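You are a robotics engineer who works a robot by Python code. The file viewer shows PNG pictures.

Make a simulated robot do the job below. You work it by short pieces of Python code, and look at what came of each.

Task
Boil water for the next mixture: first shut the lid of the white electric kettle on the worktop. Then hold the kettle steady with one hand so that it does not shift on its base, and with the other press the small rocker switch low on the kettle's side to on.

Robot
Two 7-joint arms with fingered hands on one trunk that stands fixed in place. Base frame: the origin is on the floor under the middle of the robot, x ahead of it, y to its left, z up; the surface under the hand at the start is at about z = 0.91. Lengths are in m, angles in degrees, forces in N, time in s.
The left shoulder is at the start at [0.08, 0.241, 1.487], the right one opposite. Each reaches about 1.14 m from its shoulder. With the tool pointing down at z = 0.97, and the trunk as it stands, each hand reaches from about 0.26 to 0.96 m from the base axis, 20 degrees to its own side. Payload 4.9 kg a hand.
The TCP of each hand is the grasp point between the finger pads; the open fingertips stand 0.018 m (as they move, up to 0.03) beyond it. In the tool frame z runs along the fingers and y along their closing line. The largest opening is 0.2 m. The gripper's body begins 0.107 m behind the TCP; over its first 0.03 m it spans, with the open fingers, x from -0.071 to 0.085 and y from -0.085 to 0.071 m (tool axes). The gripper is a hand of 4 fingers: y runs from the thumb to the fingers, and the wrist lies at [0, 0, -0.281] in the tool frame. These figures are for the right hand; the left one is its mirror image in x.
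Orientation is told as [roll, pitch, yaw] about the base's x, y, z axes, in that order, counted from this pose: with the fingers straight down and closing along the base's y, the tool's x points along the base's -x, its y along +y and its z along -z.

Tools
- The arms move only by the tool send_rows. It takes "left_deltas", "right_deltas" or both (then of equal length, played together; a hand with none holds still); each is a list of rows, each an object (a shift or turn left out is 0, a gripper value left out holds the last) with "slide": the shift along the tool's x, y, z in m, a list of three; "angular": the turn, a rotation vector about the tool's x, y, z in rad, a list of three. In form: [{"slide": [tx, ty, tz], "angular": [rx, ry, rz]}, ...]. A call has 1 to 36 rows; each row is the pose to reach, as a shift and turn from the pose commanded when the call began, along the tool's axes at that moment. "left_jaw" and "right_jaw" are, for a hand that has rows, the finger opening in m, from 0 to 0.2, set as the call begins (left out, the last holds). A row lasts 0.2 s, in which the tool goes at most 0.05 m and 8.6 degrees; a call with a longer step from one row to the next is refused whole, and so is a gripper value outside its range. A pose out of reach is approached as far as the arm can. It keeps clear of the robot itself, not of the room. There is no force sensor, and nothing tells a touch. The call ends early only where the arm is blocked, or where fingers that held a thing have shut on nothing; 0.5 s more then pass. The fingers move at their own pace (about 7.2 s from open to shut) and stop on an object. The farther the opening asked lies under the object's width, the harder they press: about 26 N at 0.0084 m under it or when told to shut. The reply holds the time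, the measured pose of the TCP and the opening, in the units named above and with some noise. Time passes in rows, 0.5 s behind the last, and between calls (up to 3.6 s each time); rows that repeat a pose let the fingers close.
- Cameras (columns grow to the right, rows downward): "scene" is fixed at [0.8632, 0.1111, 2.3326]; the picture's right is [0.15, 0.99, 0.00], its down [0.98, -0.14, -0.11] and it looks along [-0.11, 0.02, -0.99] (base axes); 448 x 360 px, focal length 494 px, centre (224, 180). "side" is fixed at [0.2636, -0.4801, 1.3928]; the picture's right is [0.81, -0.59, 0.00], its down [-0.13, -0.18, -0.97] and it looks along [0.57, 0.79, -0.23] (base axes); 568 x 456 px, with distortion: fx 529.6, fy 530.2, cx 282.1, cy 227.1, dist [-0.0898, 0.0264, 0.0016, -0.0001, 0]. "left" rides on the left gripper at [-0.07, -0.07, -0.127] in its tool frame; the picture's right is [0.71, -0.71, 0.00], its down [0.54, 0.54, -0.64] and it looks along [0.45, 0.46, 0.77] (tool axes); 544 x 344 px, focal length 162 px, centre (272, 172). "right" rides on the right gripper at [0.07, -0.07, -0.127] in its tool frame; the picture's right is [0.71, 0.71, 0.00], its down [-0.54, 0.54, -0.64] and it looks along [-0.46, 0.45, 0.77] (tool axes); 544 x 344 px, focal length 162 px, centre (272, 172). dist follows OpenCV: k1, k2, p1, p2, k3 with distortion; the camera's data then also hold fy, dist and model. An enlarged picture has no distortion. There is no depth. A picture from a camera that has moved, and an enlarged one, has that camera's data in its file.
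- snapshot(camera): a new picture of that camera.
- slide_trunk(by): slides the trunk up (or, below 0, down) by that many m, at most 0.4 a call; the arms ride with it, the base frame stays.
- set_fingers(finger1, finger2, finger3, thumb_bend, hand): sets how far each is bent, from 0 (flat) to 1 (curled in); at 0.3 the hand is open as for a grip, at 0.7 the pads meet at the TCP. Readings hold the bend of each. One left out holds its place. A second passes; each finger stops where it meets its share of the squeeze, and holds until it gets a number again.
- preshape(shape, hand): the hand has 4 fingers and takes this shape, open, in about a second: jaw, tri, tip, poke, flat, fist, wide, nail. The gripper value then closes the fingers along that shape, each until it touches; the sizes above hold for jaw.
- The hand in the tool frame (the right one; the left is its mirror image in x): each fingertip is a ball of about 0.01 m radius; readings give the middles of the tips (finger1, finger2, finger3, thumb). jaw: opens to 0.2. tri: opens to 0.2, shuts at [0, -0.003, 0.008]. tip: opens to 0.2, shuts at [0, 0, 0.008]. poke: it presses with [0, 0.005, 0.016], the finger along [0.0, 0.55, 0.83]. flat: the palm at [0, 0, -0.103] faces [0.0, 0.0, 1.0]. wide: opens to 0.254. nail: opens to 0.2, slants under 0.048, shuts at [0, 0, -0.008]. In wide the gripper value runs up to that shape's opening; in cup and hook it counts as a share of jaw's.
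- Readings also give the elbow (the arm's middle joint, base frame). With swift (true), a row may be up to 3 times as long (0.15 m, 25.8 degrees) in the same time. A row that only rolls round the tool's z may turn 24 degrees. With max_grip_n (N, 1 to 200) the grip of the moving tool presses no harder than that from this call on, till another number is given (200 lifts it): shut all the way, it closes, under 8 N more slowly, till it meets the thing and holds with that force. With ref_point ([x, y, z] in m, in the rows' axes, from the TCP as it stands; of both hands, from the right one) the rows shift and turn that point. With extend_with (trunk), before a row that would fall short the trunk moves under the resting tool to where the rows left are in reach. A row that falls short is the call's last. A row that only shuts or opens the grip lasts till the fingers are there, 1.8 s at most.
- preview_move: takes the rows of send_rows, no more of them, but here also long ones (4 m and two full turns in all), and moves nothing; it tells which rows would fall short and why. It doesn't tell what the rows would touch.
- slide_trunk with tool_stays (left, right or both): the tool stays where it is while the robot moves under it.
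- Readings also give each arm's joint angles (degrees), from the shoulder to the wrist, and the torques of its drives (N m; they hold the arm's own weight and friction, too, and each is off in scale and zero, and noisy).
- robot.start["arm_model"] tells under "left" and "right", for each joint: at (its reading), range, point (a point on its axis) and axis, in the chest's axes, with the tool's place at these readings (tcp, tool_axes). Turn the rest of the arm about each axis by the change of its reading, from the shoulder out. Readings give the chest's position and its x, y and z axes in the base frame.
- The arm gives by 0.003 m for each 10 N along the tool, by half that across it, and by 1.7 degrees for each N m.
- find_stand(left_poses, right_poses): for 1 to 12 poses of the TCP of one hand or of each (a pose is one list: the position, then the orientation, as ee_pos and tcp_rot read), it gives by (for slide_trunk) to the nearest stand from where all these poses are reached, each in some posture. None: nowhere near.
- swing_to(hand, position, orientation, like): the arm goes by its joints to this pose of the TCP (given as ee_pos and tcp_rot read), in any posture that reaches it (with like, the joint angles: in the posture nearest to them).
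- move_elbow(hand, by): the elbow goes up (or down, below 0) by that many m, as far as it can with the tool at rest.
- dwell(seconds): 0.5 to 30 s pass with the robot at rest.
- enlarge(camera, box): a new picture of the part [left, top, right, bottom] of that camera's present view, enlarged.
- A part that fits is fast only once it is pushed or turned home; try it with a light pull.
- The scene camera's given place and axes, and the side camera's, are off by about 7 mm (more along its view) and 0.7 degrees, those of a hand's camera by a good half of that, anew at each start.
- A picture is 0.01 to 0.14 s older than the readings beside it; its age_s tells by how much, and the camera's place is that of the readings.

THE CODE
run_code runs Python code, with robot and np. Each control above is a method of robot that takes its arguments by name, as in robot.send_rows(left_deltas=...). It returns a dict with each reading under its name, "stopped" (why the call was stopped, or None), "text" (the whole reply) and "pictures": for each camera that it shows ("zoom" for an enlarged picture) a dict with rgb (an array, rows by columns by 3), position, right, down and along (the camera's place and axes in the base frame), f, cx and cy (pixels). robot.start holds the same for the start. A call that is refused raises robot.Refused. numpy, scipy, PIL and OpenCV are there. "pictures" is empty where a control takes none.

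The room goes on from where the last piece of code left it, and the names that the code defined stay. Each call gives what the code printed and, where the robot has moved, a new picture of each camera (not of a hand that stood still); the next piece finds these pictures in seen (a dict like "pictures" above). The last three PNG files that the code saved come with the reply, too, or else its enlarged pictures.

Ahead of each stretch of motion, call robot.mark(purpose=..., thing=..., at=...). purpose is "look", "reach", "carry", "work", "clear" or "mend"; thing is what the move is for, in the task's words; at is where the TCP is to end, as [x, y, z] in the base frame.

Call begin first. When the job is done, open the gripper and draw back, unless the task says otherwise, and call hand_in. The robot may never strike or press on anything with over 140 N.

Request:
begin()

```text
The code runs in /workdir/runs/start0.
time_s: 0.0
left_ee_pos: [0.5825, 0.3473, 1.3228]
left_tcp_rot: [-0.1, 0.1, 0.0]
left_grip_width: 0.2003
left_shape: jaw
left_bend: [0.3, 0.3, 0.3, 0.3]
left_fingertips: [[-0.1101, 0.0003, 0.0079], [-0.0004, 0.1102, 0.0086], [0.1097, -0.0001, 0.0079], [0.0002, -0.11, 0.0092]]
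left_joint angles: [-38.7, 80.5, 66.4, 117.0, -91.9, -115.3, 13.2]
left_joint torques: [-0.12, 30.07, -13.07, 1.24, 0.14, -0.22, 0.3]
left_elbow: [0.4504, -0.0057, 1.4312]
right_ee_pos: [0.6677, -0.1194, 1.4019]
right_tcp_rot: [0.1, 0.1, 0.0]
right_grip_width: 0.1999
right_shape: jaw
right_bend: [0.3, 0.3, 0.3, 0.3]
right_fingertips: [[0.1096, -0.0001, 0.008], [0.0, 0.109, 0.0081], [-0.1103, 0.0, 0.0084], [-0.0005, -0.1103, 0.0085]]
right_joint angles: [-60.7, 104.7, 78.3, 98.5, 73.6, 98.8, 49.4]
right_joint torques: [0.08, 31.67, -13.6, -2.36, 0.06, -0.03, 0.15]
right_elbow: [0.3253, 0.1146, 1.6099]
trunk travel left (down, up): [-0.505, 0.335]
chest position: [0.0065, 0.001, 1.4873]
chest axes: [[1.0, 0.0004, -0.0047], [-0.0004, 1.0, -0.0008], [0.0047, 0.0008, 1.0]]
at 0 s; pictures: scene, right, left, side
```

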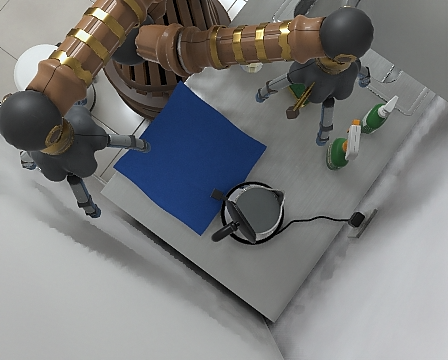

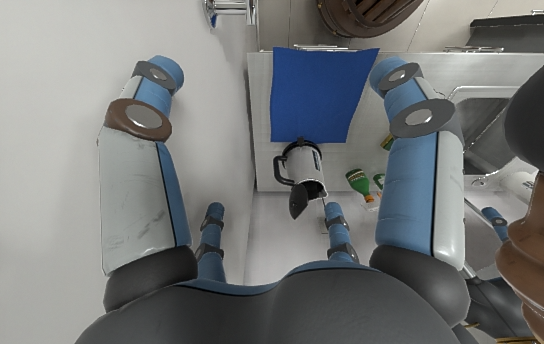

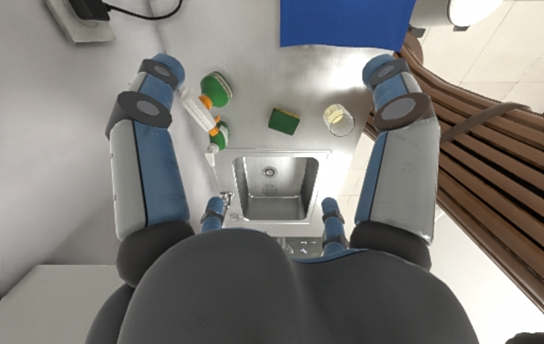

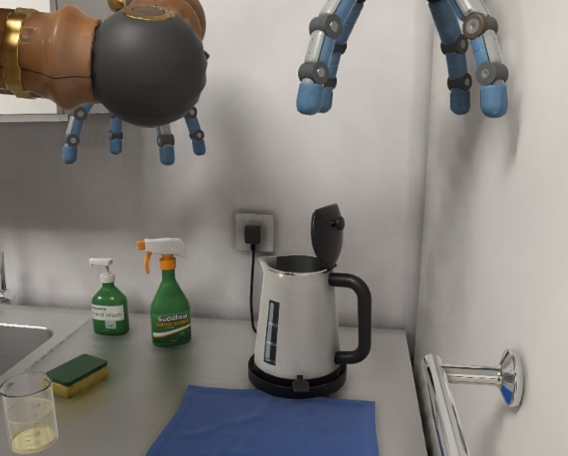

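```python
import json
from PIL import Image
print(robot.start.keys())
print(robot.start['arm_model'])
P={}
for k,v in robot.start['pictures'].items():
    print(k,{a:b for a,b in v.items() if a!='rgb'})
def sv(p,name,s=1):
    im=Image.fromarray(np.array(p['rgb']).astype('uint8'))
    if s!=1: im=im.resize((int(im.width*s),int(im.height*s)),Image.LANCZOS)
    im.save(name)
def zoom(cam,box,name):
    r=robot.enlarge(camera=cam,box=box)
    p=r['pictures']['zoom']; P[name]=p
    print(name,p['rgb'].shape,{a:b for a,b in p.items() if a!='rgb'})
    sv(p,name+'.png'); return p
zoom('side',[210,190,420,410],'s1');zoom('scene',[195,160,305,260],'t1');zoom('right',[255,125,355,230],'r1');
```

```text
dict_keys(['stopped', 'text', 'time_s', 'left_ee_pos', 'left_tcp_rot', 'left_grip_width', 'left_shape', 'left_bend', 'left_fingertips', 'left_joint angles', 'left_joint torques', 'left_elbow', 'right_ee_pos', 'right_tcp_rot', 'right_grip_width', 'right_shape', 'right_bend', 'right_fingertips', 'right_joint angles', 'right_joint torques', 'right_elbow', 'trunk travel left (down, up)', 'chest position', 'chest axes', 'pictures', 'arm_model'])
{'left': {'at': [-38.69, 80.48, 66.35, 117.02, -91.86, -115.29, 13.25], 'range': [[-107.0, 107.0], [-66.0, 124.0], [-147.0, 147.0], [2.0, 147.0], [-164.0, 164.0], [-115.0, 115.0], [-172.0, 172.0]], 'point': [[0.0724, 0.2397, 0.111], [0.0729, 0.2398, 0.0007], [0.1763, 0.1571, -0.0211], [0.4433, -0.008, -0.0553], [0.5105, 0.0981, 0.0029], [0.5678, 0.3451, 0.1234], [0.5684, 0.3451, 0.0534]], 'axis': [[-0.0047, -0.0008, 1.0], [-0.6251, -0.7806, -0.0036], [-0.7706, 0.6163, 0.1622], [-0.1368, -0.4085, 0.9025], [-0.2044, -0.8798, -0.4292], [0.9732, -0.2298, 0.0076], [-0.0079, -0.0004, 1.0]], 'slides': [False, False, False, False, False, False, False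], 'tcp': [0.57, 0.3452, -0.1573], 'tool_axes': [[-1.0, 0.0007, -0.0079], [0.0007, 1.0, 0.0005], [0.0079, 0.0004, -1.0]]}, 'right': {'at': [-60.7, 104.74, 78.28, 98.49, 73.64, 98.85, 49.39], 'range': [[-107.0, 107.0], [-66.0, 124.0], [-147.0, 147.0], [2.0, 147.0], [-164.0, 164.0], [-115.0, 115.0], [-172.0, 172.0]], 'point': [[0.0724, -0.2422, 0.1106], [0.0729, -0.2421, 0.0003], [0.1363, -0.129, 0.0348], [0.3183, 0.1132, 0.1236], [0.4417, 0.0596, 0.1565], [0.6519, -0.121, 0.2013], [0.6525, -0.1209, 0.1313]], 'axis': [[0.0047, 0.0008, -1.0], [0.872, -0.4894, 0.0037], [0.4721, 0.8431, 0.2573], [0.3035, 0.1186, -0.9454], [0.7488, -0.6432, 0.1597], [0.6508, 0.7592, 0.0062], [0.0086, 0.0008, -1.0]], 'slides': [False, False, False, False, False, False, False], 'tcp': [0.6543, -0.1208, -0.0794], 'tool_axes': [[-1.0, 0.0, -0.0086], [0.0, 1.0, 0.0008], [0.0086, 0.0008, -1.0]]}}
scene {'position': array([0.8632, 0.1111, 2.3326]), 'right': array([0.1455, 0.9894, 0.    ]), 'down': array([ 0.9836, -0.1447, -0.108 ]), 'along': array([-0.1069,  0.0157, -0.9941]), 'f': 494.5, 'cx': 224.0, 'cy': 180.0, 'age_s': 0.036}
right {'position': array([ 0.5975, -0.1876,  1.5279]), 'right': array([-7.071e-01,  7.071e-01,  2.000e-04]), 'down': array([0.5419, 0.5417, 0.6426]), 'along': array([ 0.4542,  0.4545, -0.7662]), 'f': 161.7, 'cx': 272.0, 'cy': 172.0, 'age_s': 0.051}
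left {'position': array([0.6533, 0.2784, 1.4509]), 'right': array([-0.7067, -0.7075,  0.0033]), 'down': array([-0.5404,  0.5427,  0.643 ]), 'along': array([-0.4567,  0.4527, -0.7658]), 'f': 161.7, 'cx': 272.0, 'cy': 172.0, 'age_s': 0.023}
side {'position': array([ 0.2636, -0.4801,  1.3928]), 'right': array([ 0.8085, -0.5884,  0.    ]), 'down': array([-0.1331, -0.1829, -0.9741]), 'along': array([ 0.5732,  0.7876, -0.2262]), 'f': 529.6, 'cx': 282.1, 'cy': 227.1, 'fy': 530.2, 'dist': array([-0.0898,  0.0264,  0.0016, -0.0001,  0.    ]), 'model': 'radial', 'age_s': 0.024}
s1 (453, 568, 3) {'position': array([ 0.2636, -0.4801,  1.3928]), 'right': array([ 0.8085, -0.5884,  0.    ]), 'down': array([-0.1331, -0.1829, -0.9741]), 'along': array([ 0.5732,  0.7876, -0.2262]), 'f': 1077.7, 'cx': 215.5, 'cy': 75.9, 'age_s': 0.024}
t1 (360, 448, 3) {'position': array([0.8632, 0.1111, 2.3326]), 'right': array([0.1455, 0.9894, 0.    ]), 'down': array([ 0.9836, -0.1447, -0.108 ]), 'along': array([-0.1069,  0.0157, -0.9941]), 'f': 1780.4, 'cx': 130.4, 'cy': 72.0, 'age_s': 0.036}
r1 (344, 544, 3) {'position': array([ 0.5975, -0.1876,  1.5279]), 'right': array([-7.071e-01,  7.071e-01,  2.000e-04]), 'down': array([0.5419, 0.5417, 0.6426]), 'along': array([ 0.4542,  0.4545, -0.7662]), 'f': 529.6, 'cx': 163.9, 'cy': 154.0, 'age_s': 0.051}
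at 0 s; pictures: s1.png, t1.png, r1.png
```

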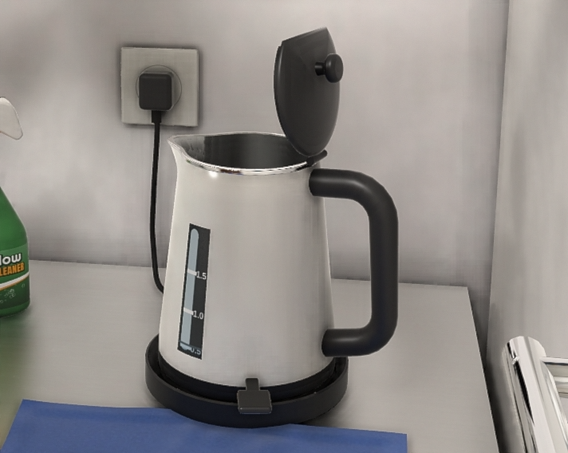

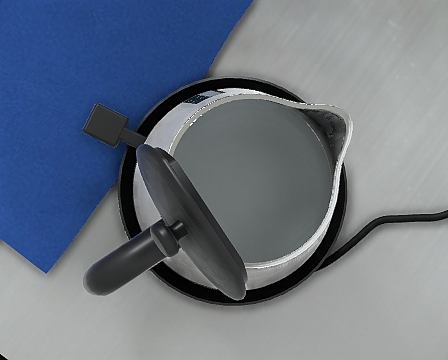

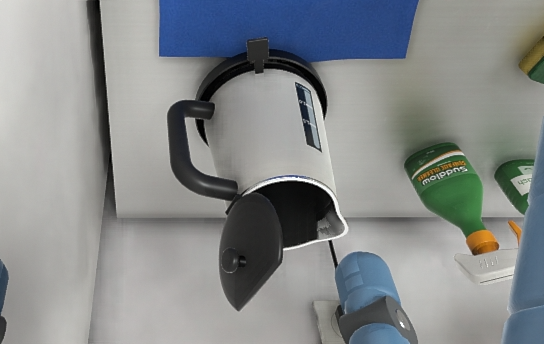

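```python
zoom('side',[255,350,350,410],'s2');zoom('side',[250,195,375,295],'s3');zoom('scene',[200,175,275,250],'t2');
```

```text
s2 (453, 568, 3) {'position': array([ 0.2636, -0.4801,  1.3928]), 'right': array([ 0.8085, -0.5884,  0.    ]), 'down': array([-0.1331, -0.1829, -0.9741]), 'along': array([ 0.5732,  0.7876, -0.2262]), 'f': 3131.6, 'cx': 161.8, 'cy': -683.6, 'age_s': 0.024}
s3 (453, 568, 3) {'position': array([ 0.2636, -0.4801,  1.3928]), 'right': array([ 0.8085, -0.5884,  0.    ]), 'down': array([-0.1331, -0.1829, -0.9741]), 'along': array([ 0.5732,  0.7876, -0.2262]), 'f': 2395.6, 'cx': 145.6, 'cy': 145.4, 'age_s': 0.024}
t2 (360, 448, 3) {'position': array([0.8632, 0.1111, 2.3326]), 'right': array([0.1455, 0.9894, 0.    ]), 'down': array([ 0.9836, -0.1447, -0.108 ]), 'along': array([-0.1069,  0.0157, -0.9941]), 'f': 2373.8, 'cx': 159.2, 'cy': 24.0, 'age_s': 0.036}
at 0 s; pictures: s2.png, s3.png, t2.png
```

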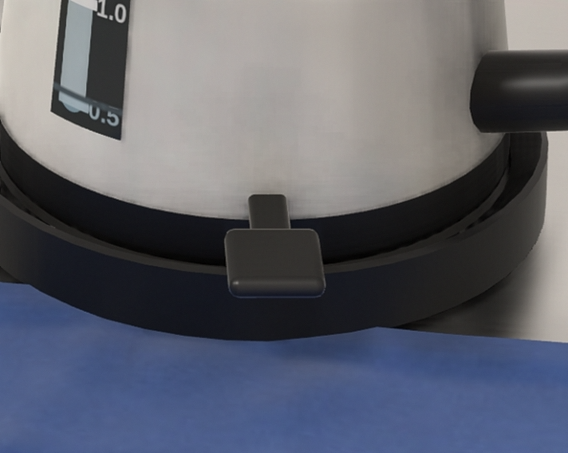

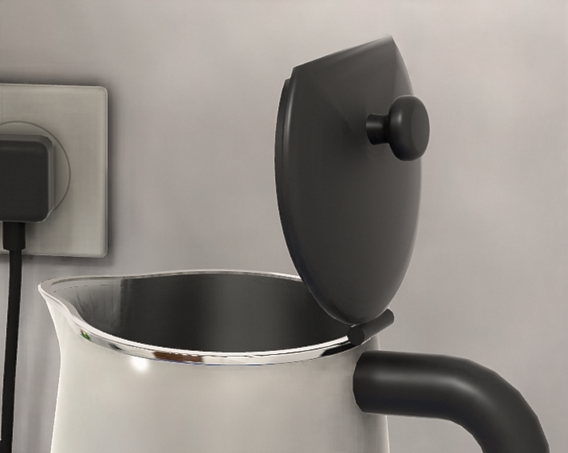

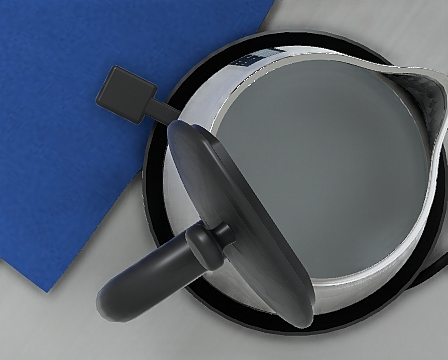

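```python
for k,v in robot.start['pictures'].items(): P[k]=v
import cv2
def ray(p,uv):
    if isinstance(p,str): p=P[p]
    if 'dist' in p:
        K=np.array([[p['f'],0,p['cx']],[0,p['fy'],p['cy']],[0,0,1]])
        x,y=cv2.undistortPoints(np.array([[uv]],float),K,p['dist'])[0,0]
    else: x,y=(uv[0]-p['cx'])/p['f'],(uv[1]-p['cy'])/p['f']
    d=p['along']+x*p['right']+y*p['down']
    return np.array(p['position']),d/np.linalg.norm(d)
def proj(p,X):
    if isinstance(p,str): p=P[p]
    d=np.array(X)-p['position']
    x,y=d@p['right']/(d@p['along']),d@p['down']/(d@p['along'])
    if 'dist' in p:
        k1,k2,p1,p2,k3=p['dist'];r2=x*x+y*y;k=1+k1*r2+k2*r2*r2
        x,y=x*k+2*p1*x*y+p2*(r2+2*x*x),y*k+p1*(r2+2*y*y)+2*p2*x*y
        return np.stack([p['cx']+p['f']*x,p['cy']+p['fy']*y],-1)
    return np.stack([p['cx']+p['f']*x,p['cy']+p['f']*y],-1)
def tri(obs,name=''):
    A=np.zeros((3,3));b=np.zeros(3)
    for p,uv in obs:
        o,d=ray(p,uv);M=np.eye(3)-np.outer(d,d);A+=M;b+=M@o
    X=np.linalg.solve(A,b)
    res=[]
    for p,uv in obs:
        o,d=ray(p,uv);res.append(np.linalg.norm(np.cross(X-o,d)))
    print(name,X.round(4),np.round(res,4));return X
def onz(p,uv,z):
    o,d=ray(p,uv);return o+d*(z-o[2])/d[2]
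np.set_printoptions(suppress=True,precision=4,linewidth=160)
obs={'sw':[('s2',(274,256)),('t2',(125,94)),('r1',(258,48))],
'knob':[('s3',(408,128)),('t2',(203,245)),('r1',(231,260))],
'spout':[('s3',(40,287)),('t1',(349,112)),('r1',(346,233))],
'cloth1':[('s1',(407,433)),('t1',(48,273)),('r1',(160,56))],
'cloth2':[('s1',(22,400)),('scene',(267,146)),('r1',(406,58))],
'corner':[('s1',(467,287)),('scene',(273,322)),('r1',(117,217))],
}
for k,o in obs.items():
    tri(o,k); tri(o[:2],'  s+t'); tri(o[1:],'  t+r'); tri(o[::2],'  s+r')
tri([('s3',(390,37)),('r1',(238,310))],'lidtip')
tri([('s3',(293,68)),('r1',(282,262))],'lidtip')
```

```text
sw [0.7427 0.1137 0.955 ] [0.008  0.0119 0.0043]
  s+t [0.7452 0.1136 0.9551] [0.0099 0.0099]
  t+r [0.7457 0.1114 0.9524] [0.008 0.008]
  s+r [0.7362 0.1146 0.9579] [0.0022 0.0022]
knob [0.8409 0.1412 1.2037] [0.0066 0.0107 0.0041]
  s+t [0.8426 0.14   1.2033] [0.0087 0.0087]
  t+r [0.8431 0.1386 1.2047] [0.0074 0.0074]
  s+r [0.838  0.1461 1.2029] [0.0012 0.0012]
spout [0.7743 0.2797 1.1228] [0.0078 0.0096 0.0023]
  s+t [0.7748 0.279  1.1215] [0.0087 0.0087]
  t+r [0.7771 0.2758 1.1262] [0.0056 0.0056]
  s+r [0.7742 0.2896 1.1192] [0.0024 0.0024]
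cloth1 [0.8505 0.0528 0.9166] [0.0075 0.0115 0.0048]
  s+t [0.8531 0.0526 0.9174] [0.0094 0.0094]
  t+r [0.8539 0.0508 0.9103] [0.0078 0.0078]
  s+r [0.8424 0.0529 0.9215] [0.0018 0.0018]
cloth2 [0.6222 0.2766 0.9212] [0.0077 0.0108 0.0033]
  s+t [0.6234 0.2759 0.9199] [0.0092 0.0092]
  t+r [0.6261 0.2723 0.9268] [0.0067 0.0067]
  s+r [0.6188 0.2833 0.9185] [0.0019 0.0019]
corner [1.1181 0.2196 0.9125] [0.0106 0.0118 0.0016]
  s+t [1.1187 0.2194 0.9132] [0.0112 0.0112]
  t+r [1.1222 0.216  0.9109] [0.0065 0.0065]
  s+r [1.111  0.2215 0.9146] [0.0047 0.0047]
lidtip [0.8649 0.1858 1.2273] [0.0019 0.0019]
lidtip [0.7881 0.1522 1.2299] [0.0007 0.0007]
at 0 s; pictures: none, as the robot has not moved
```

```python
from scipy.spatial.transform import Rotation as Rot
from PIL import ImageDraw
R0=np.diag([-1.,1,-1])
def RM(rpy): return Rot.from_euler('xyz',rpy,degrees=True).as_matrix()@R0
def RPY(R): return Rot.from_matrix(R@R0.T).as_euler('xyz',degrees=True)
def tips(s,h): return np.array(s[h+'_ee_pos'])+np.array(s[h+'_fingertips'])@RM(s[h+'_tcp_rot']).T
S=robot.start
TL,TR=tips(S,'left'),tips(S,'right')
print(TL,TR)
def over(name,pts,out,s=2,r=3):
    p=P[name] if isinstance(name,str) else name
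    im=Image.fromarray(np.array(p['rgb']).astype('uint8')); im=im.resize((int(im.width*s),int(im.height*s)),Image.LANCZOS)
    d=ImageDraw.Draw(im)
    for X in pts:
        u,v=(proj(p,X)+0.0)*s
        d.ellipse([u-r,v-r,u+r,v+r],outline=(255,0,0))
    im.save(out)
zoom('side',[280,10,520,150],'s4');zoom('side',[50,90,220,180],'s5');zoom('scene',[10,115,165,235],'t3');zoom('scene',[245,55,380,155],'t4')
over('s4',TR,'a.png');over('s5',TL,'b.png');over('t3',TR,'c.png')
```

```text
[[0.6926 0.3476 1.3147]
 [0.5829 0.4575 1.314 ]
 [0.4728 0.3472 1.3151]
 [0.5823 0.2373 1.3138]] [[ 0.5581 -0.1195  1.3941]
 [ 0.6677 -0.0104  1.394 ]
 [ 0.778  -0.1194  1.3933]
 [ 0.6682 -0.2297  1.3932]]
s4 (453, 568, 3) {'position': array([ 0.2636, -0.4801,  1.3928]), 'right': array([ 0.8085, -0.5884,  0.    ]), 'down': array([-0.1331, -0.1829, -0.9741]), 'along': array([ 0.5732,  0.7876, -0.2262]), 'f': 1212.3, 'cx': 4.7, 'cy': 545.8, 'age_s': 0.024}
s5 (453, 568, 3) {'position': array([ 0.2636, -0.4801,  1.3928]), 'right': array([ 0.8085, -0.5884,  0.    ]), 'down': array([-0.1331, -0.1829, -0.9741]), 'along': array([ 0.5732,  0.7876, -0.2262]), 'f': 1714.9, 'cx': 769.4, 'cy': 530.2, 'age_s': 0.024}
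t3 (360, 448, 3) {'position': array([0.8632, 0.1111, 2.3326]), 'right': array([0.1455, 0.9894, 0.    ]), 'down': array([ 0.9836, -0.1447, -0.108 ]), 'along': array([-0.1069,  0.0157, -0.9941]), 'f': 1429.4, 'cx': 618.5, 'cy': 194.5, 'age_s': 0.036}
t4 (360, 448, 3) {'position': array([0.8632, 0.1111, 2.3326]), 'right': array([0.1455, 0.9894, 0.    ]), 'down': array([ 0.9836, -0.1447, -0.108 ]), 'along': array([-0.1069,  0.0157, -0.9941]), 'f': 1641.2, 'cx': -69.7, 'cy': 428.9, 'age_s': 0.036}
at 0 s; pictures: a.png, b.png, c.png
```

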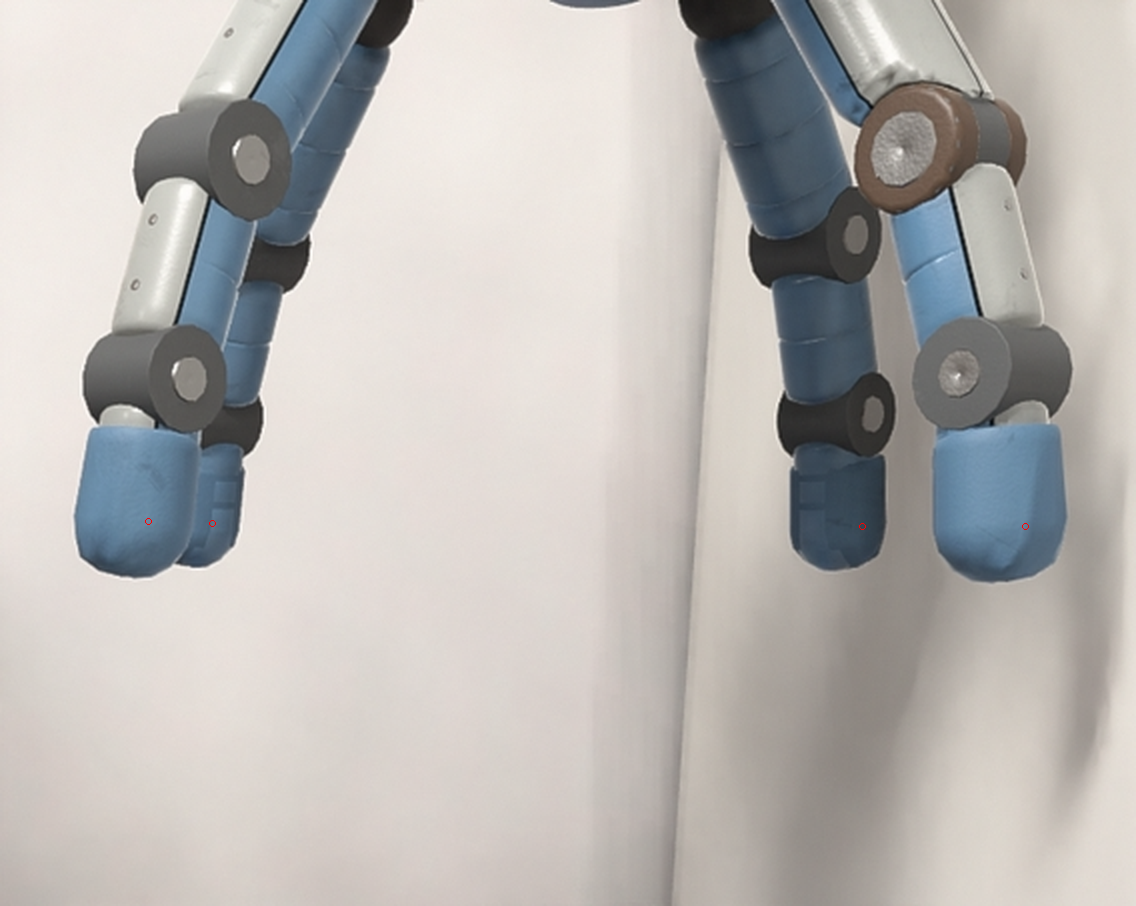

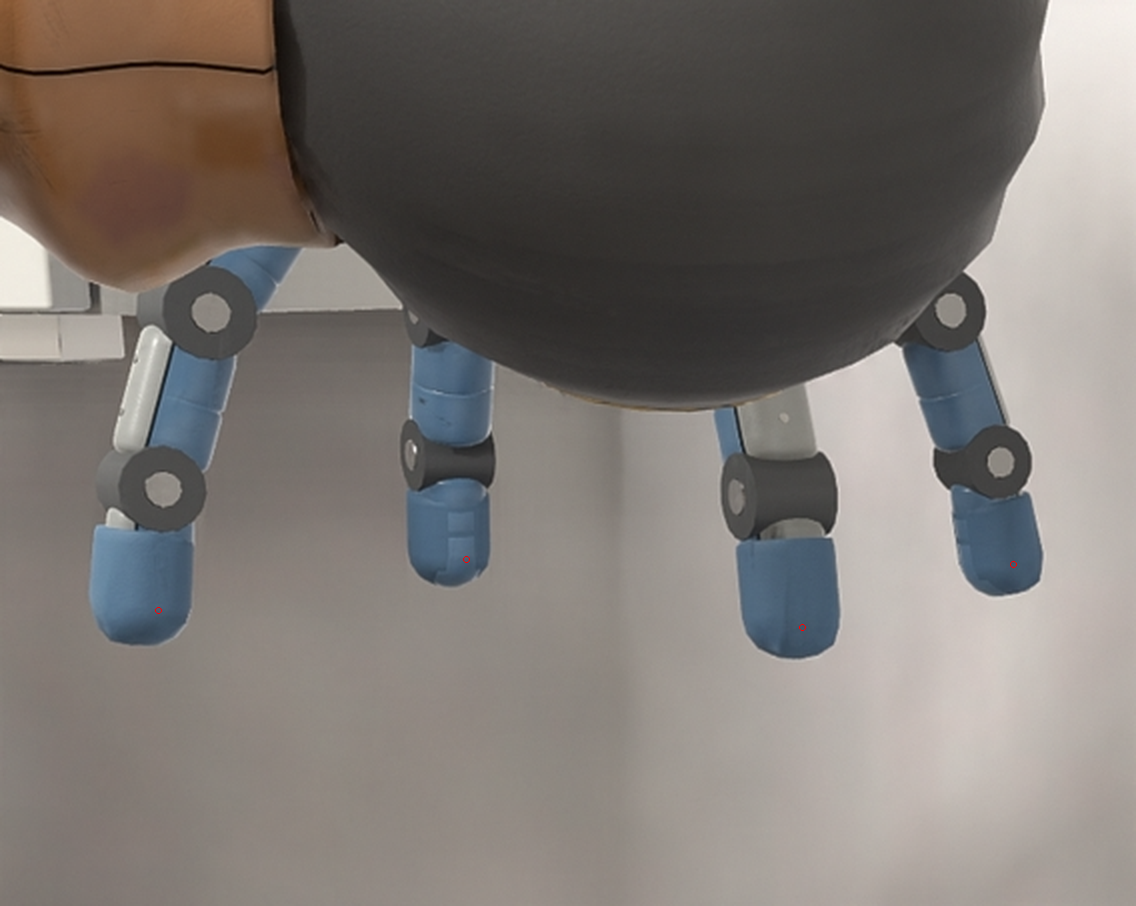

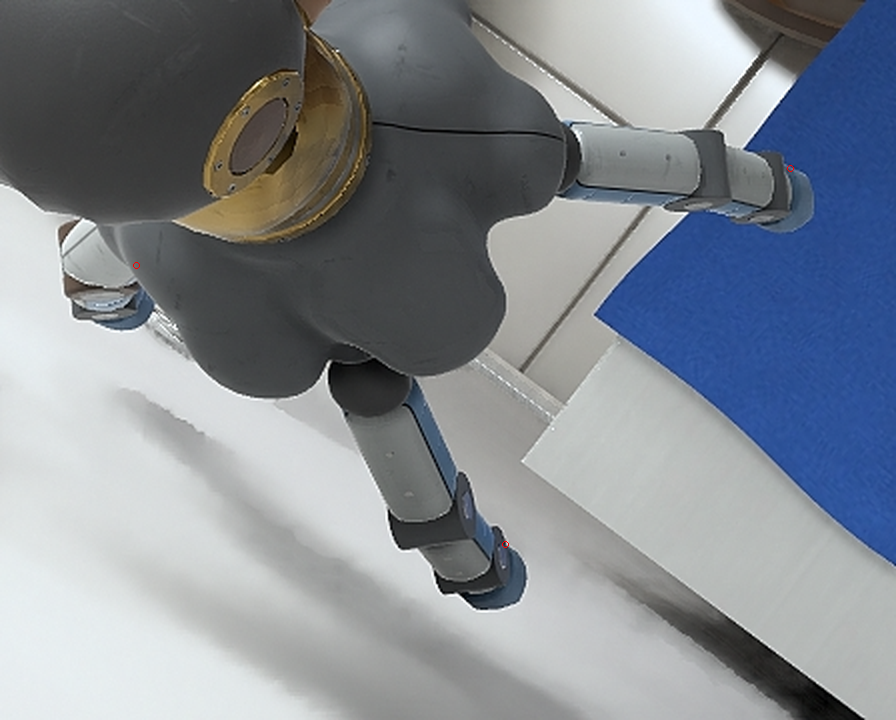

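```python
over('t4',TL,'d.png');over('scene',[],'e.png',2.5);over('right',[],'f.png',2)
```

```text
at 0 s; pictures: d.png, e.png, f.png
```

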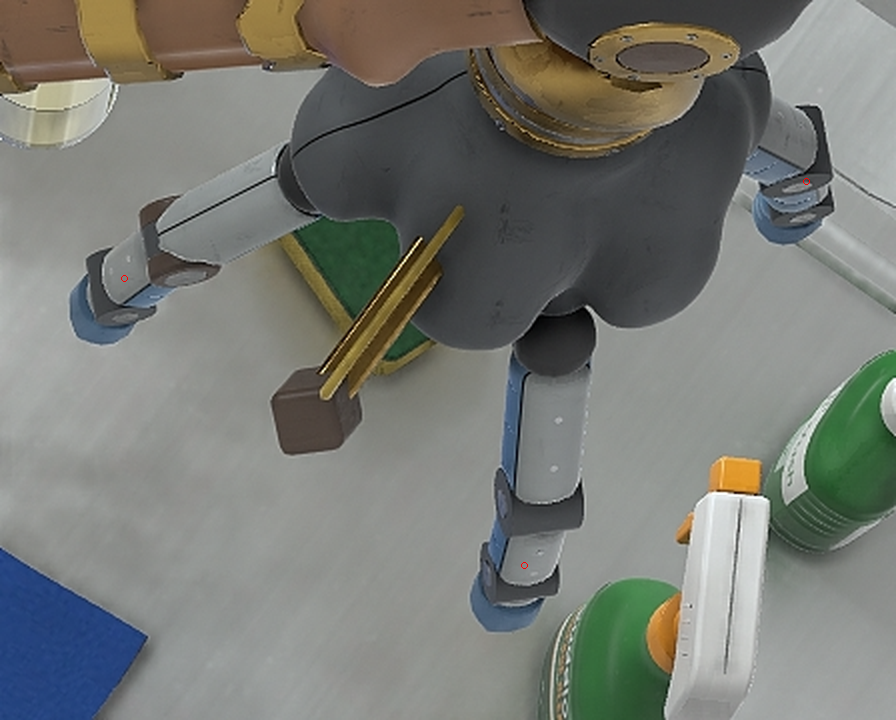

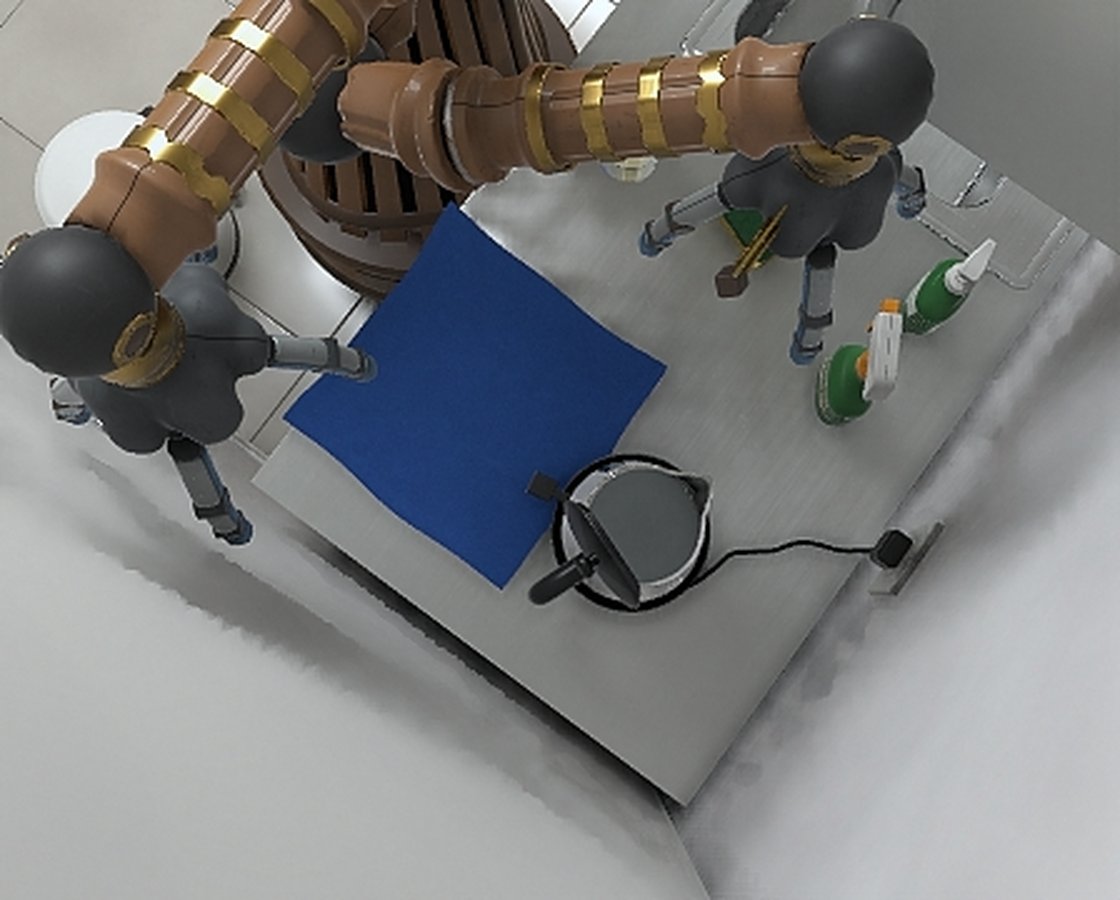

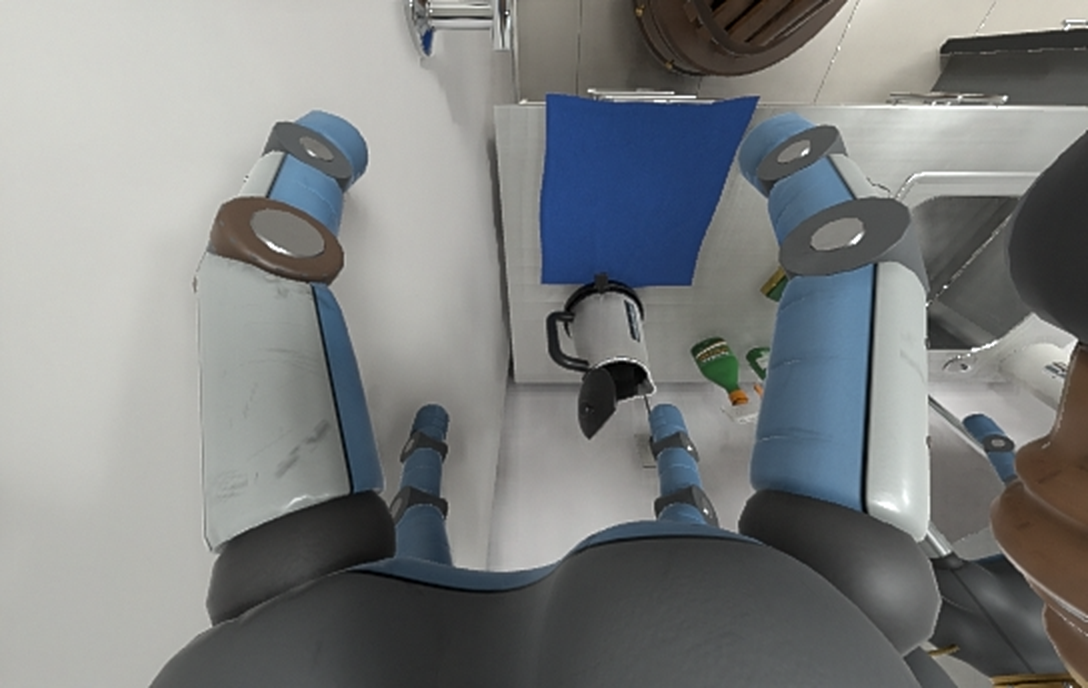

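```python
from scipy.optimize import least_squares
known=[('s4',(135,526),TR[0]),('s4',(199,528),TR[1]),('s4',(837,529),TR[2]),('s4',(1000,527),TR[3]),
('s5',(1001,558),TL[0]),('s5',(448,550),TL[1]),('s5',(141,602),TL[2]),('s5',(789,614),TL[3]),
('t3',(783,201),TR[1]),('t3',(494,578),TR[2]),('t3',(122,298),TR[3]),
('t4',(102,311),TL[3]),('t4',(504,598),TL[0]),('t4',(786,211),TL[1])]
known=[(a,(b[0]/2,b[1]/2),c) for a,b,c in known]
RAW=dict(P)
def camof(n): return {'s':'side','t':'scene','r':'right','l':'left'}[n[0]] if n not in('scene','side') else n
def corr(p,c):
    q=dict(p);R=Rot.from_rotvec(c[:3]).as_matrix()
    for k in('right','down','along'): q[k]=R@p[k]
    q['position']=p['position']+c[3:];return q
obs['cloth3']=[('t3',(594/2,315/2)),('right',(547/2,95/2))]
obs['corner2']=[('t3',(523/2,461/2)),('right',(495/2,105/2))]
names=list(obs); X0=np.array([tri(obs[k],k) for k in names])
cams=['side','scene','right']
def res(x):
    C={c:x[6*i:6*i+6] for i,c in enumerate(cams)};X=x[18:].reshape(-1,3);r=[]
    for c in cams:
        k=0.55 if c=='right' else 1
        r+=list(C[c][:3]/np.radians(0.6*k))+list(C[c][3:]/(0.007*k))
    for n,uv,Xk in known:
        p=corr(RAW[n],C[camof(n)]);r+=list((proj(p,Xk)-uv)/p['f']/0.0015)
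    for k,Xk in zip(names,X):
        for n,uv in obs[k]:
            p=corr(RAW[n],C[camof(n)]);r+=list((proj(p,Xk)-uv)/p['f']/(0.004 if n[0]=='r' else 0.0015))
    return np.array(r)
sol=least_squares(res,np.r_[np.zeros(18),X0.ravel()],x_scale=0.01)
C={c:sol.x[6*i:6*i+6] for i,c in enumerate(cams)}
print(C,sol.cost,np.round(sol.fun,1))
for n in RAW:
    if camof(n) in C: P[n]=corr(RAW[n],C[camof(n)])
PT={k:tri(obs[k],k) for k in names}
tri([('s3',(390,37)),('r1',(238,310))],'lidtip')
tri([('s3',(293,68)),('r1',(282,262))],'lidtip')
```

```text
sw [0.7427 0.1137 0.955 ] [0.008  0.0119 0.0043]
knob [0.8409 0.1412 1.2037] [0.0066 0.0107 0.0041]
spout [0.7743 0.2797 1.1228] [0.0078 0.0096 0.0023]
cloth1 [0.8505 0.0528 0.9166] [0.0075 0.0115 0.0048]
cloth2 [0.6222 0.2766 0.9212] [0.0077 0.0108 0.0033]
corner [1.1181 0.2196 0.9125] [0.0106 0.0118 0.0016]
cloth3 [ 0.6199 -0.1725  0.9183] [0.0099 0.0099]
corner2 [ 0.6861 -0.2221  0.8882] [0.0091 0.0091]
{'side': array([-0.0039, -0.0007, -0.0069, -0.0043, -0.0039,  0.0015]), 'scene': array([ 0.0049,  0.0056, -0.0052, -0.0035,  0.0004,  0.0023]), 'right': array([-0.0018, -0.0006,  0.0025,  0.0015, -0.0017, -0.0012])} 8.966684196016416 [-0.4 -0.1 -0.7 -0.6 -0.6  0.2  0.5  0.5 -0.5 -0.5  0.1  0.3 -0.3 -0.1  0.4  0.4 -0.4 -0.3  0.2 -0.8 -0.3 -1.2  0.8 -0.2 -0.4  1.1 -1.  -0.1  0.5  0.2  0.6
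  0.1 -0.4  1.2 -1.2 -0.2 -0.1 -0.3  0.3  0.4  0.9 -0.   0.5 -0.5 -0.3  0.3  0.1  0.2 -0.3 -0.2  0.2  0.7 -0.2 -0.2  0.2 -0.2 -0.6 -0.3  0.1 -0.2  0.   0.4
  0.5 -0.6 -0.4  0.1 -0.5  0.3 -0.2  0.4 -0.1  0.  -0.1  0.4  0.3  0.   0.4 -0.1  0.3 -0.2  0.3 -0.3  0.2 -0.3 -0.3  0.   0.1 -0.1 -0.2 -0. ]
sw [0.7406 0.1143 0.9517] [0.0008 0.0007 0.0013]
knob [0.8389 0.1408 1.2025] [0.0007 0.0006 0.0012]
spout [0.7732 0.2813 1.1201] [0.0007 0.0011 0.0015]
cloth1 [0.8479 0.0521 0.9145] [0.001  0.0009 0.0009]
cloth2 [0.6203 0.2801 0.9157] [0.0003 0.001  0.0007]
corner [1.116  0.2179 0.9106] [0.0012 0.0006 0.0009]
cloth3 [ 0.6144 -0.1696  0.921 ] [0.0006 0.0006]
corner2 [ 0.6801 -0.217   0.9064] [0.0004 0.0004]
lidtip [0.8659 0.181  1.2265] [0.0003 0.0003]
lidtip [0.7892 0.1476 1.2292] [0.001 0.001]
at 0 s; pictures: none, as the robot has not moved
```

```python
def circ(pts):
    pts=np.array(pts)[:,:2];A=np.c_[2*pts,np.ones(len(pts))];b=(pts**2).sum(1);s=np.linalg.lstsq(A,b,rcond=None)[0]
    r=np.sqrt(s[2]+s[0]**2+s[1]**2);return s[:2],r,np.round(np.linalg.norm(pts-s[:2],axis=1)-r,4)
print('rim',circ([onz('t1',uv,1.117) for uv in [(171,150),(200,108),(240,94),(320,229),(290,257),(255,267)]]))
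print('base',circ([onz('t1',uv,0.94) for uv in [(118,190),(230,77),(348,195),(235,306),(150,110),(160,279),(315,272)]]))
print('paddle',[onz('t2',uv,0.952) for uv in [(114,65),(157,86),(138,124),(94,102),(152,107),(177,119)]])
print('handle',[onz('t2',uv,1.09) for uv in [(103,312),(185,232),(208,270),(112,278),(135,317)]])
tri([('s2',(267,196)),('r1',(259,73))],'stemroot')
tri([('s2',(226,231)),('t2',(157,85)),('r1',(269,58))],'pad a')
tri([('s2',(318,231)),('t2',(139,124)),('r1',(248,61))],'pad b')
tri([('s2',(230,284)),('t2',(114,65)),('r1',(268,39))],'pad c')
tri([('s2',(325,284)),('t2',(95,103)),('r1',(246,41))],'pad d')
zoom('right',[278,130,328,165],'r2');zoom('right',[275,170,340,225],'r3');zoom('side',[300,250,385,375],'s6')
```

```text
rim (array([0.8074, 0.2074]), np.float64(0.05893893539824532), array([-0.0011,  0.0008,  0.0001, -0.0008,  0.0002,  0.0007]))
base (array([0.8061, 0.2065]), np.float64(0.08989183941135681), array([ 0.0001, -0.0006,  0.0003, -0.    ,  0.0006, -0.0003,  0.    ]))
paddle [array([0.7232, 0.1111, 0.952 ]), array([0.7392, 0.1342, 0.952 ]), array([0.7595, 0.1199, 0.952 ]), array([0.7429, 0.0964, 0.952 ]), array([0.7509, 0.1294, 0.952 ]), array([0.76  , 0.1428, 0.952 ])]
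handle [array([0.8637, 0.0863, 1.09  ]), array([0.8291, 0.1348, 1.09  ]), array([0.8505, 0.1437, 1.09  ]), array([0.847 , 0.0936, 1.09  ]), array([0.8688, 0.1024, 1.09  ])]
stemroot [0.7606 0.1421 0.9515] [0.0006 0.0006]
pad a [0.7389 0.1339 0.9516] [0.0002 0.0005 0.0004]
pad b [0.76   0.1197 0.9509] [0.0004 0.0008 0.0008]
pad c [0.7234 0.1114 0.952 ] [0.0003 0.0003 0.0005]
pad d [0.7439 0.0964 0.9514] [0.0004 0.0006 0.0009]
r2 (344, 544, 3) {'position': array([ 0.5975, -0.1876,  1.5279]), 'right': array([-0.7071,  0.7071,  0.0002]), 'down': array([0.5419, 0.5417, 0.6426]), 'along': array([ 0.4542,  0.4545, -0.7662]), 'f': 1588.9, 'cx': -32.7, 'cy': 412.8, 'age_s': 0.051}
r3 (344, 544, 3) {'position': array([ 0.5975, -0.1876,  1.5279]), 'right': array([-0.7071,  0.7071,  0.0002]), 'down': array([0.5419, 0.5417, 0.6426]), 'along': array([ 0.4542,  0.4545, -0.7662]), 'f': 1011.1, 'cx': 50.0, 'cy': 12.5, 'age_s': 0.051}
s6 (453, 568, 3) {'position': array([ 0.2636, -0.4801,  1.3928]), 'right': array([ 0.8085, -0.5884,  0.    ]), 'down': array([-0.1331, -0.1829, -0.9741]), 'along': array([ 0.5732,  0.7876, -0.2262]), 'f': 1901.5, 'cx': 65.3, 'cy': -82.1, 'age_s': 0.024}
at 0 s; pictures: r2.png, r3.png, s6.png
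```

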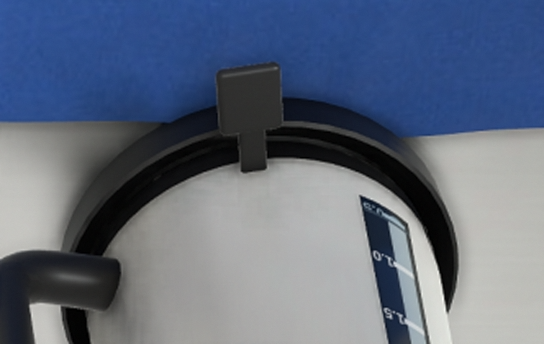

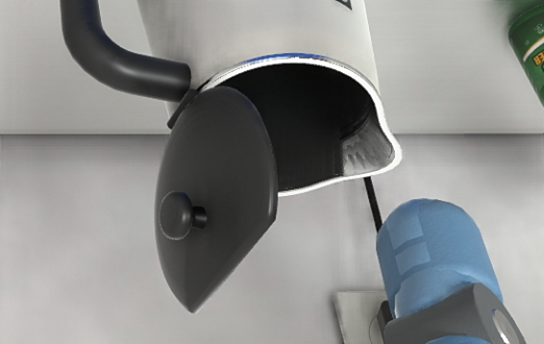

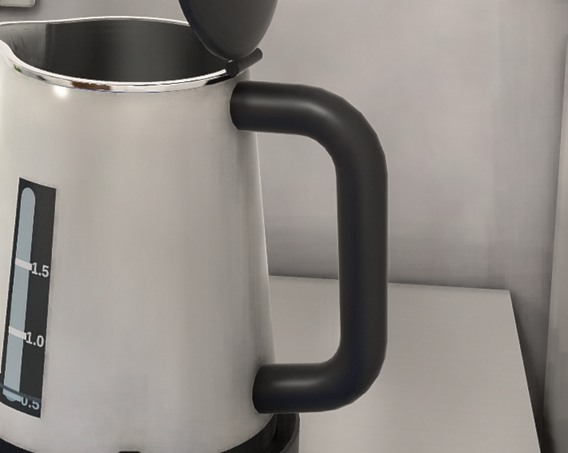

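```python
for n in ['r2','r3','s6']: RAW[n]=P[n]; P[n]=corr(RAW[n],C[camof(n)])
K=np.array([0.8067,0.207,0]);a=np.radians(114.7);U=np.array([np.cos(a),np.sin(a),0]);Z=np.array([0,0,1.]);V=np.cross(Z,U)
print(U,V)
def kf(X): d=np.array(X)-K;return np.array([d@U,d@V,d[2]])
def KW(u,v,z): return K+u*U+v*V+z*Z
def onv(p,uv,v=0):
    o,d=ray(p,uv);return o+d*(v-(o-K)@V)/(d@V)
for nm,p,uv in [('hinge','s3',(371,327)),('knob top','s3',(416,128)),('knob root','s3',(374,129)),('spout','s3',(40,287)),('lid top mid','s3',(343,52)),('handle top','s6',(290,83)),('handle out','s6',(387,240)),('hinge r','r3',(181,111))]:
    print(nm,kf(onv(p,uv)))
print(kf(PT['knob']),kf([0.8659,0.181,1.2265]),kf([0.7892,0.1476,1.2292]))
print(kf(tri([('s3',(355,336)),('r3',(191,94))])),kf(tri([('s3',(389,316)),('r3',(171,127))])))
# walls
print('rail foot',tri([('side',(513,378)),('right',(416/2,22/2))]))
print('plug',tri([('s1',(154,92)),('scene',(888/2.5,548/2.5))]))
print('spray',tri([('side',(140,244)),('scene',(891/2.5,305/2.5))]),tri([('side',(185,250)),('scene',(879/2.5,398/2.5))]))
AM=S['arm_model'];CH=np.array(S['chest position']);CA=np.array(S['chest axes']).T
def FK(h,q):
    m=AM[h];R=np.eye(3);t=np.zeros(3);pts=[]
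    for i in range(7):
        p=np.array(m['point'][i]);ax=np.array(m['axis'][i]);ax=ax/np.linalg.norm(ax)
        pts.append(R@p+t)
        Ri=Rot.from_rotvec(ax*np.radians(q[i]-m['at'][i])).as_matrix()
        t=t+R@(p-Ri@p);R=R@Ri
    tcp=R@np.array(m['tcp'])+t
    return CH+CA@tcp,CA@R@np.array(m['tool_axes']).T,CH+np.array(pts)@CA.T
for h in('left','right'): print(FK(h,S[h+'_joint angles']))
def rows_from(p0,R0_,poses):
    return [{'slide':(R0_.T@(p-p0)).tolist(),'angular':Rot.from_matrix(R0_.T@R).as_rotvec().tolist()} for p,R in poses]
r=robot.preview_move(left_deltas=rows_from(np.array(S['left_ee_pos']),RM(S['left_tcp_rot']),[(KW(0,0,1.25),RM([0,0,-15])),(KW(0,0,1.07),RM([0,0,-15]))]))
print(r)
```

```text
[-0.4179  0.9085  0.    ] [-0.9085 -0.4179  0.    ]
hinge [-0.0623 -0.      1.1252]
knob top [-0.0779 -0.      1.2028]
knob root [-0.0615 -0.      1.2006]
spout [ 0.0815 -0.      1.1196]
lid top mid [-0.0485 -0.      1.2279]
handle top [-0.0855 -0.      1.1187]
handle out [-0.1355 -0.      1.0511]
hinge r [-0.0636 -0.      1.1284]
[-0.0736 -0.0016  1.2025] [-0.0484 -0.0429  1.2265] [-0.0467  0.0407  1.2292]
 [0.8227 0.1469 1.1243] [0.0007 0.0007]
 [0.848  0.1579 1.1249] [0.0004 0.0004]
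[-0.0613  0.0106  1.1243] [-0.0619 -0.0171  1.1249]
 [ 0.6488 -0.2822  1.1726] [0.0007 0.0007]
rail foot [ 0.6488 -0.2822  1.1726]
 [0.8653 0.4428 1.1166] [0.0013 0.0013]
plug [0.8653 0.4428 1.1166]
 [0.6287 0.4863 1.1246] [0.0005 0.0005]
 [0.716  0.4643 1.1028] [0.0006 0.0006]
spray [0.6287 0.4863 1.1246] [0.716  0.4643 1.1028]
(array([0.5755, 0.3461, 1.3268]), array([[-1.    ,  0.0012,  0.0021],
       [ 0.0012,  1.    , -0.0013],
       [-0.0021, -0.0012, -1.    ]]), array([[ 0.0793,  0.2408,  1.5978],
       [ 0.0793,  0.2408,  1.4875],
       [ 0.1826,  0.1581,  1.4653],
       [ 0.4495, -0.0069,  1.43  ],
       [ 0.517 ,  0.0993,  1.4877],
       [ 0.5749,  0.3465,  1.6075],
       [ 0.5751,  0.3464,  1.5375]]))
(array([ 0.6604, -0.1199,  1.4045]), array([[-1.    , -0.    ,  0.0035],
       [-0.0001,  1.    , -0.0015],
       [-0.0035, -0.0015, -1.    ]]), array([[ 0.0795, -0.2411,  1.5978],
       [ 0.0795, -0.2411,  1.4875],
       [ 0.143 , -0.1279,  1.5215],
       [ 0.3254,  0.1145,  1.609 ],
       [ 0.449 ,  0.061 ,  1.6413],
       [ 0.6595, -0.1195,  1.6852],
       [ 0.6597, -0.1196,  1.6152]]))
{'stopped': None, 'text': 'every row is in reach\nleft fingertips at the last pose, as now bent (base frame): [[0.912, 0.178, 1.064], [0.834, 0.312, 1.064], [0.699, 0.235, 1.064], [0.777, 0.1, 1.064]]', 'every row is in reach': '', 'left fingertips at the last pose, as now bent (base frame)': [[0.912, 0.178, 1.064], [0.834, 0.312, 1.064], [0.699, 0.235, 1.064], [0.777, 0.1, 1.064]], 'pictures': {}}
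at 0 s; pictures: scene, side
```

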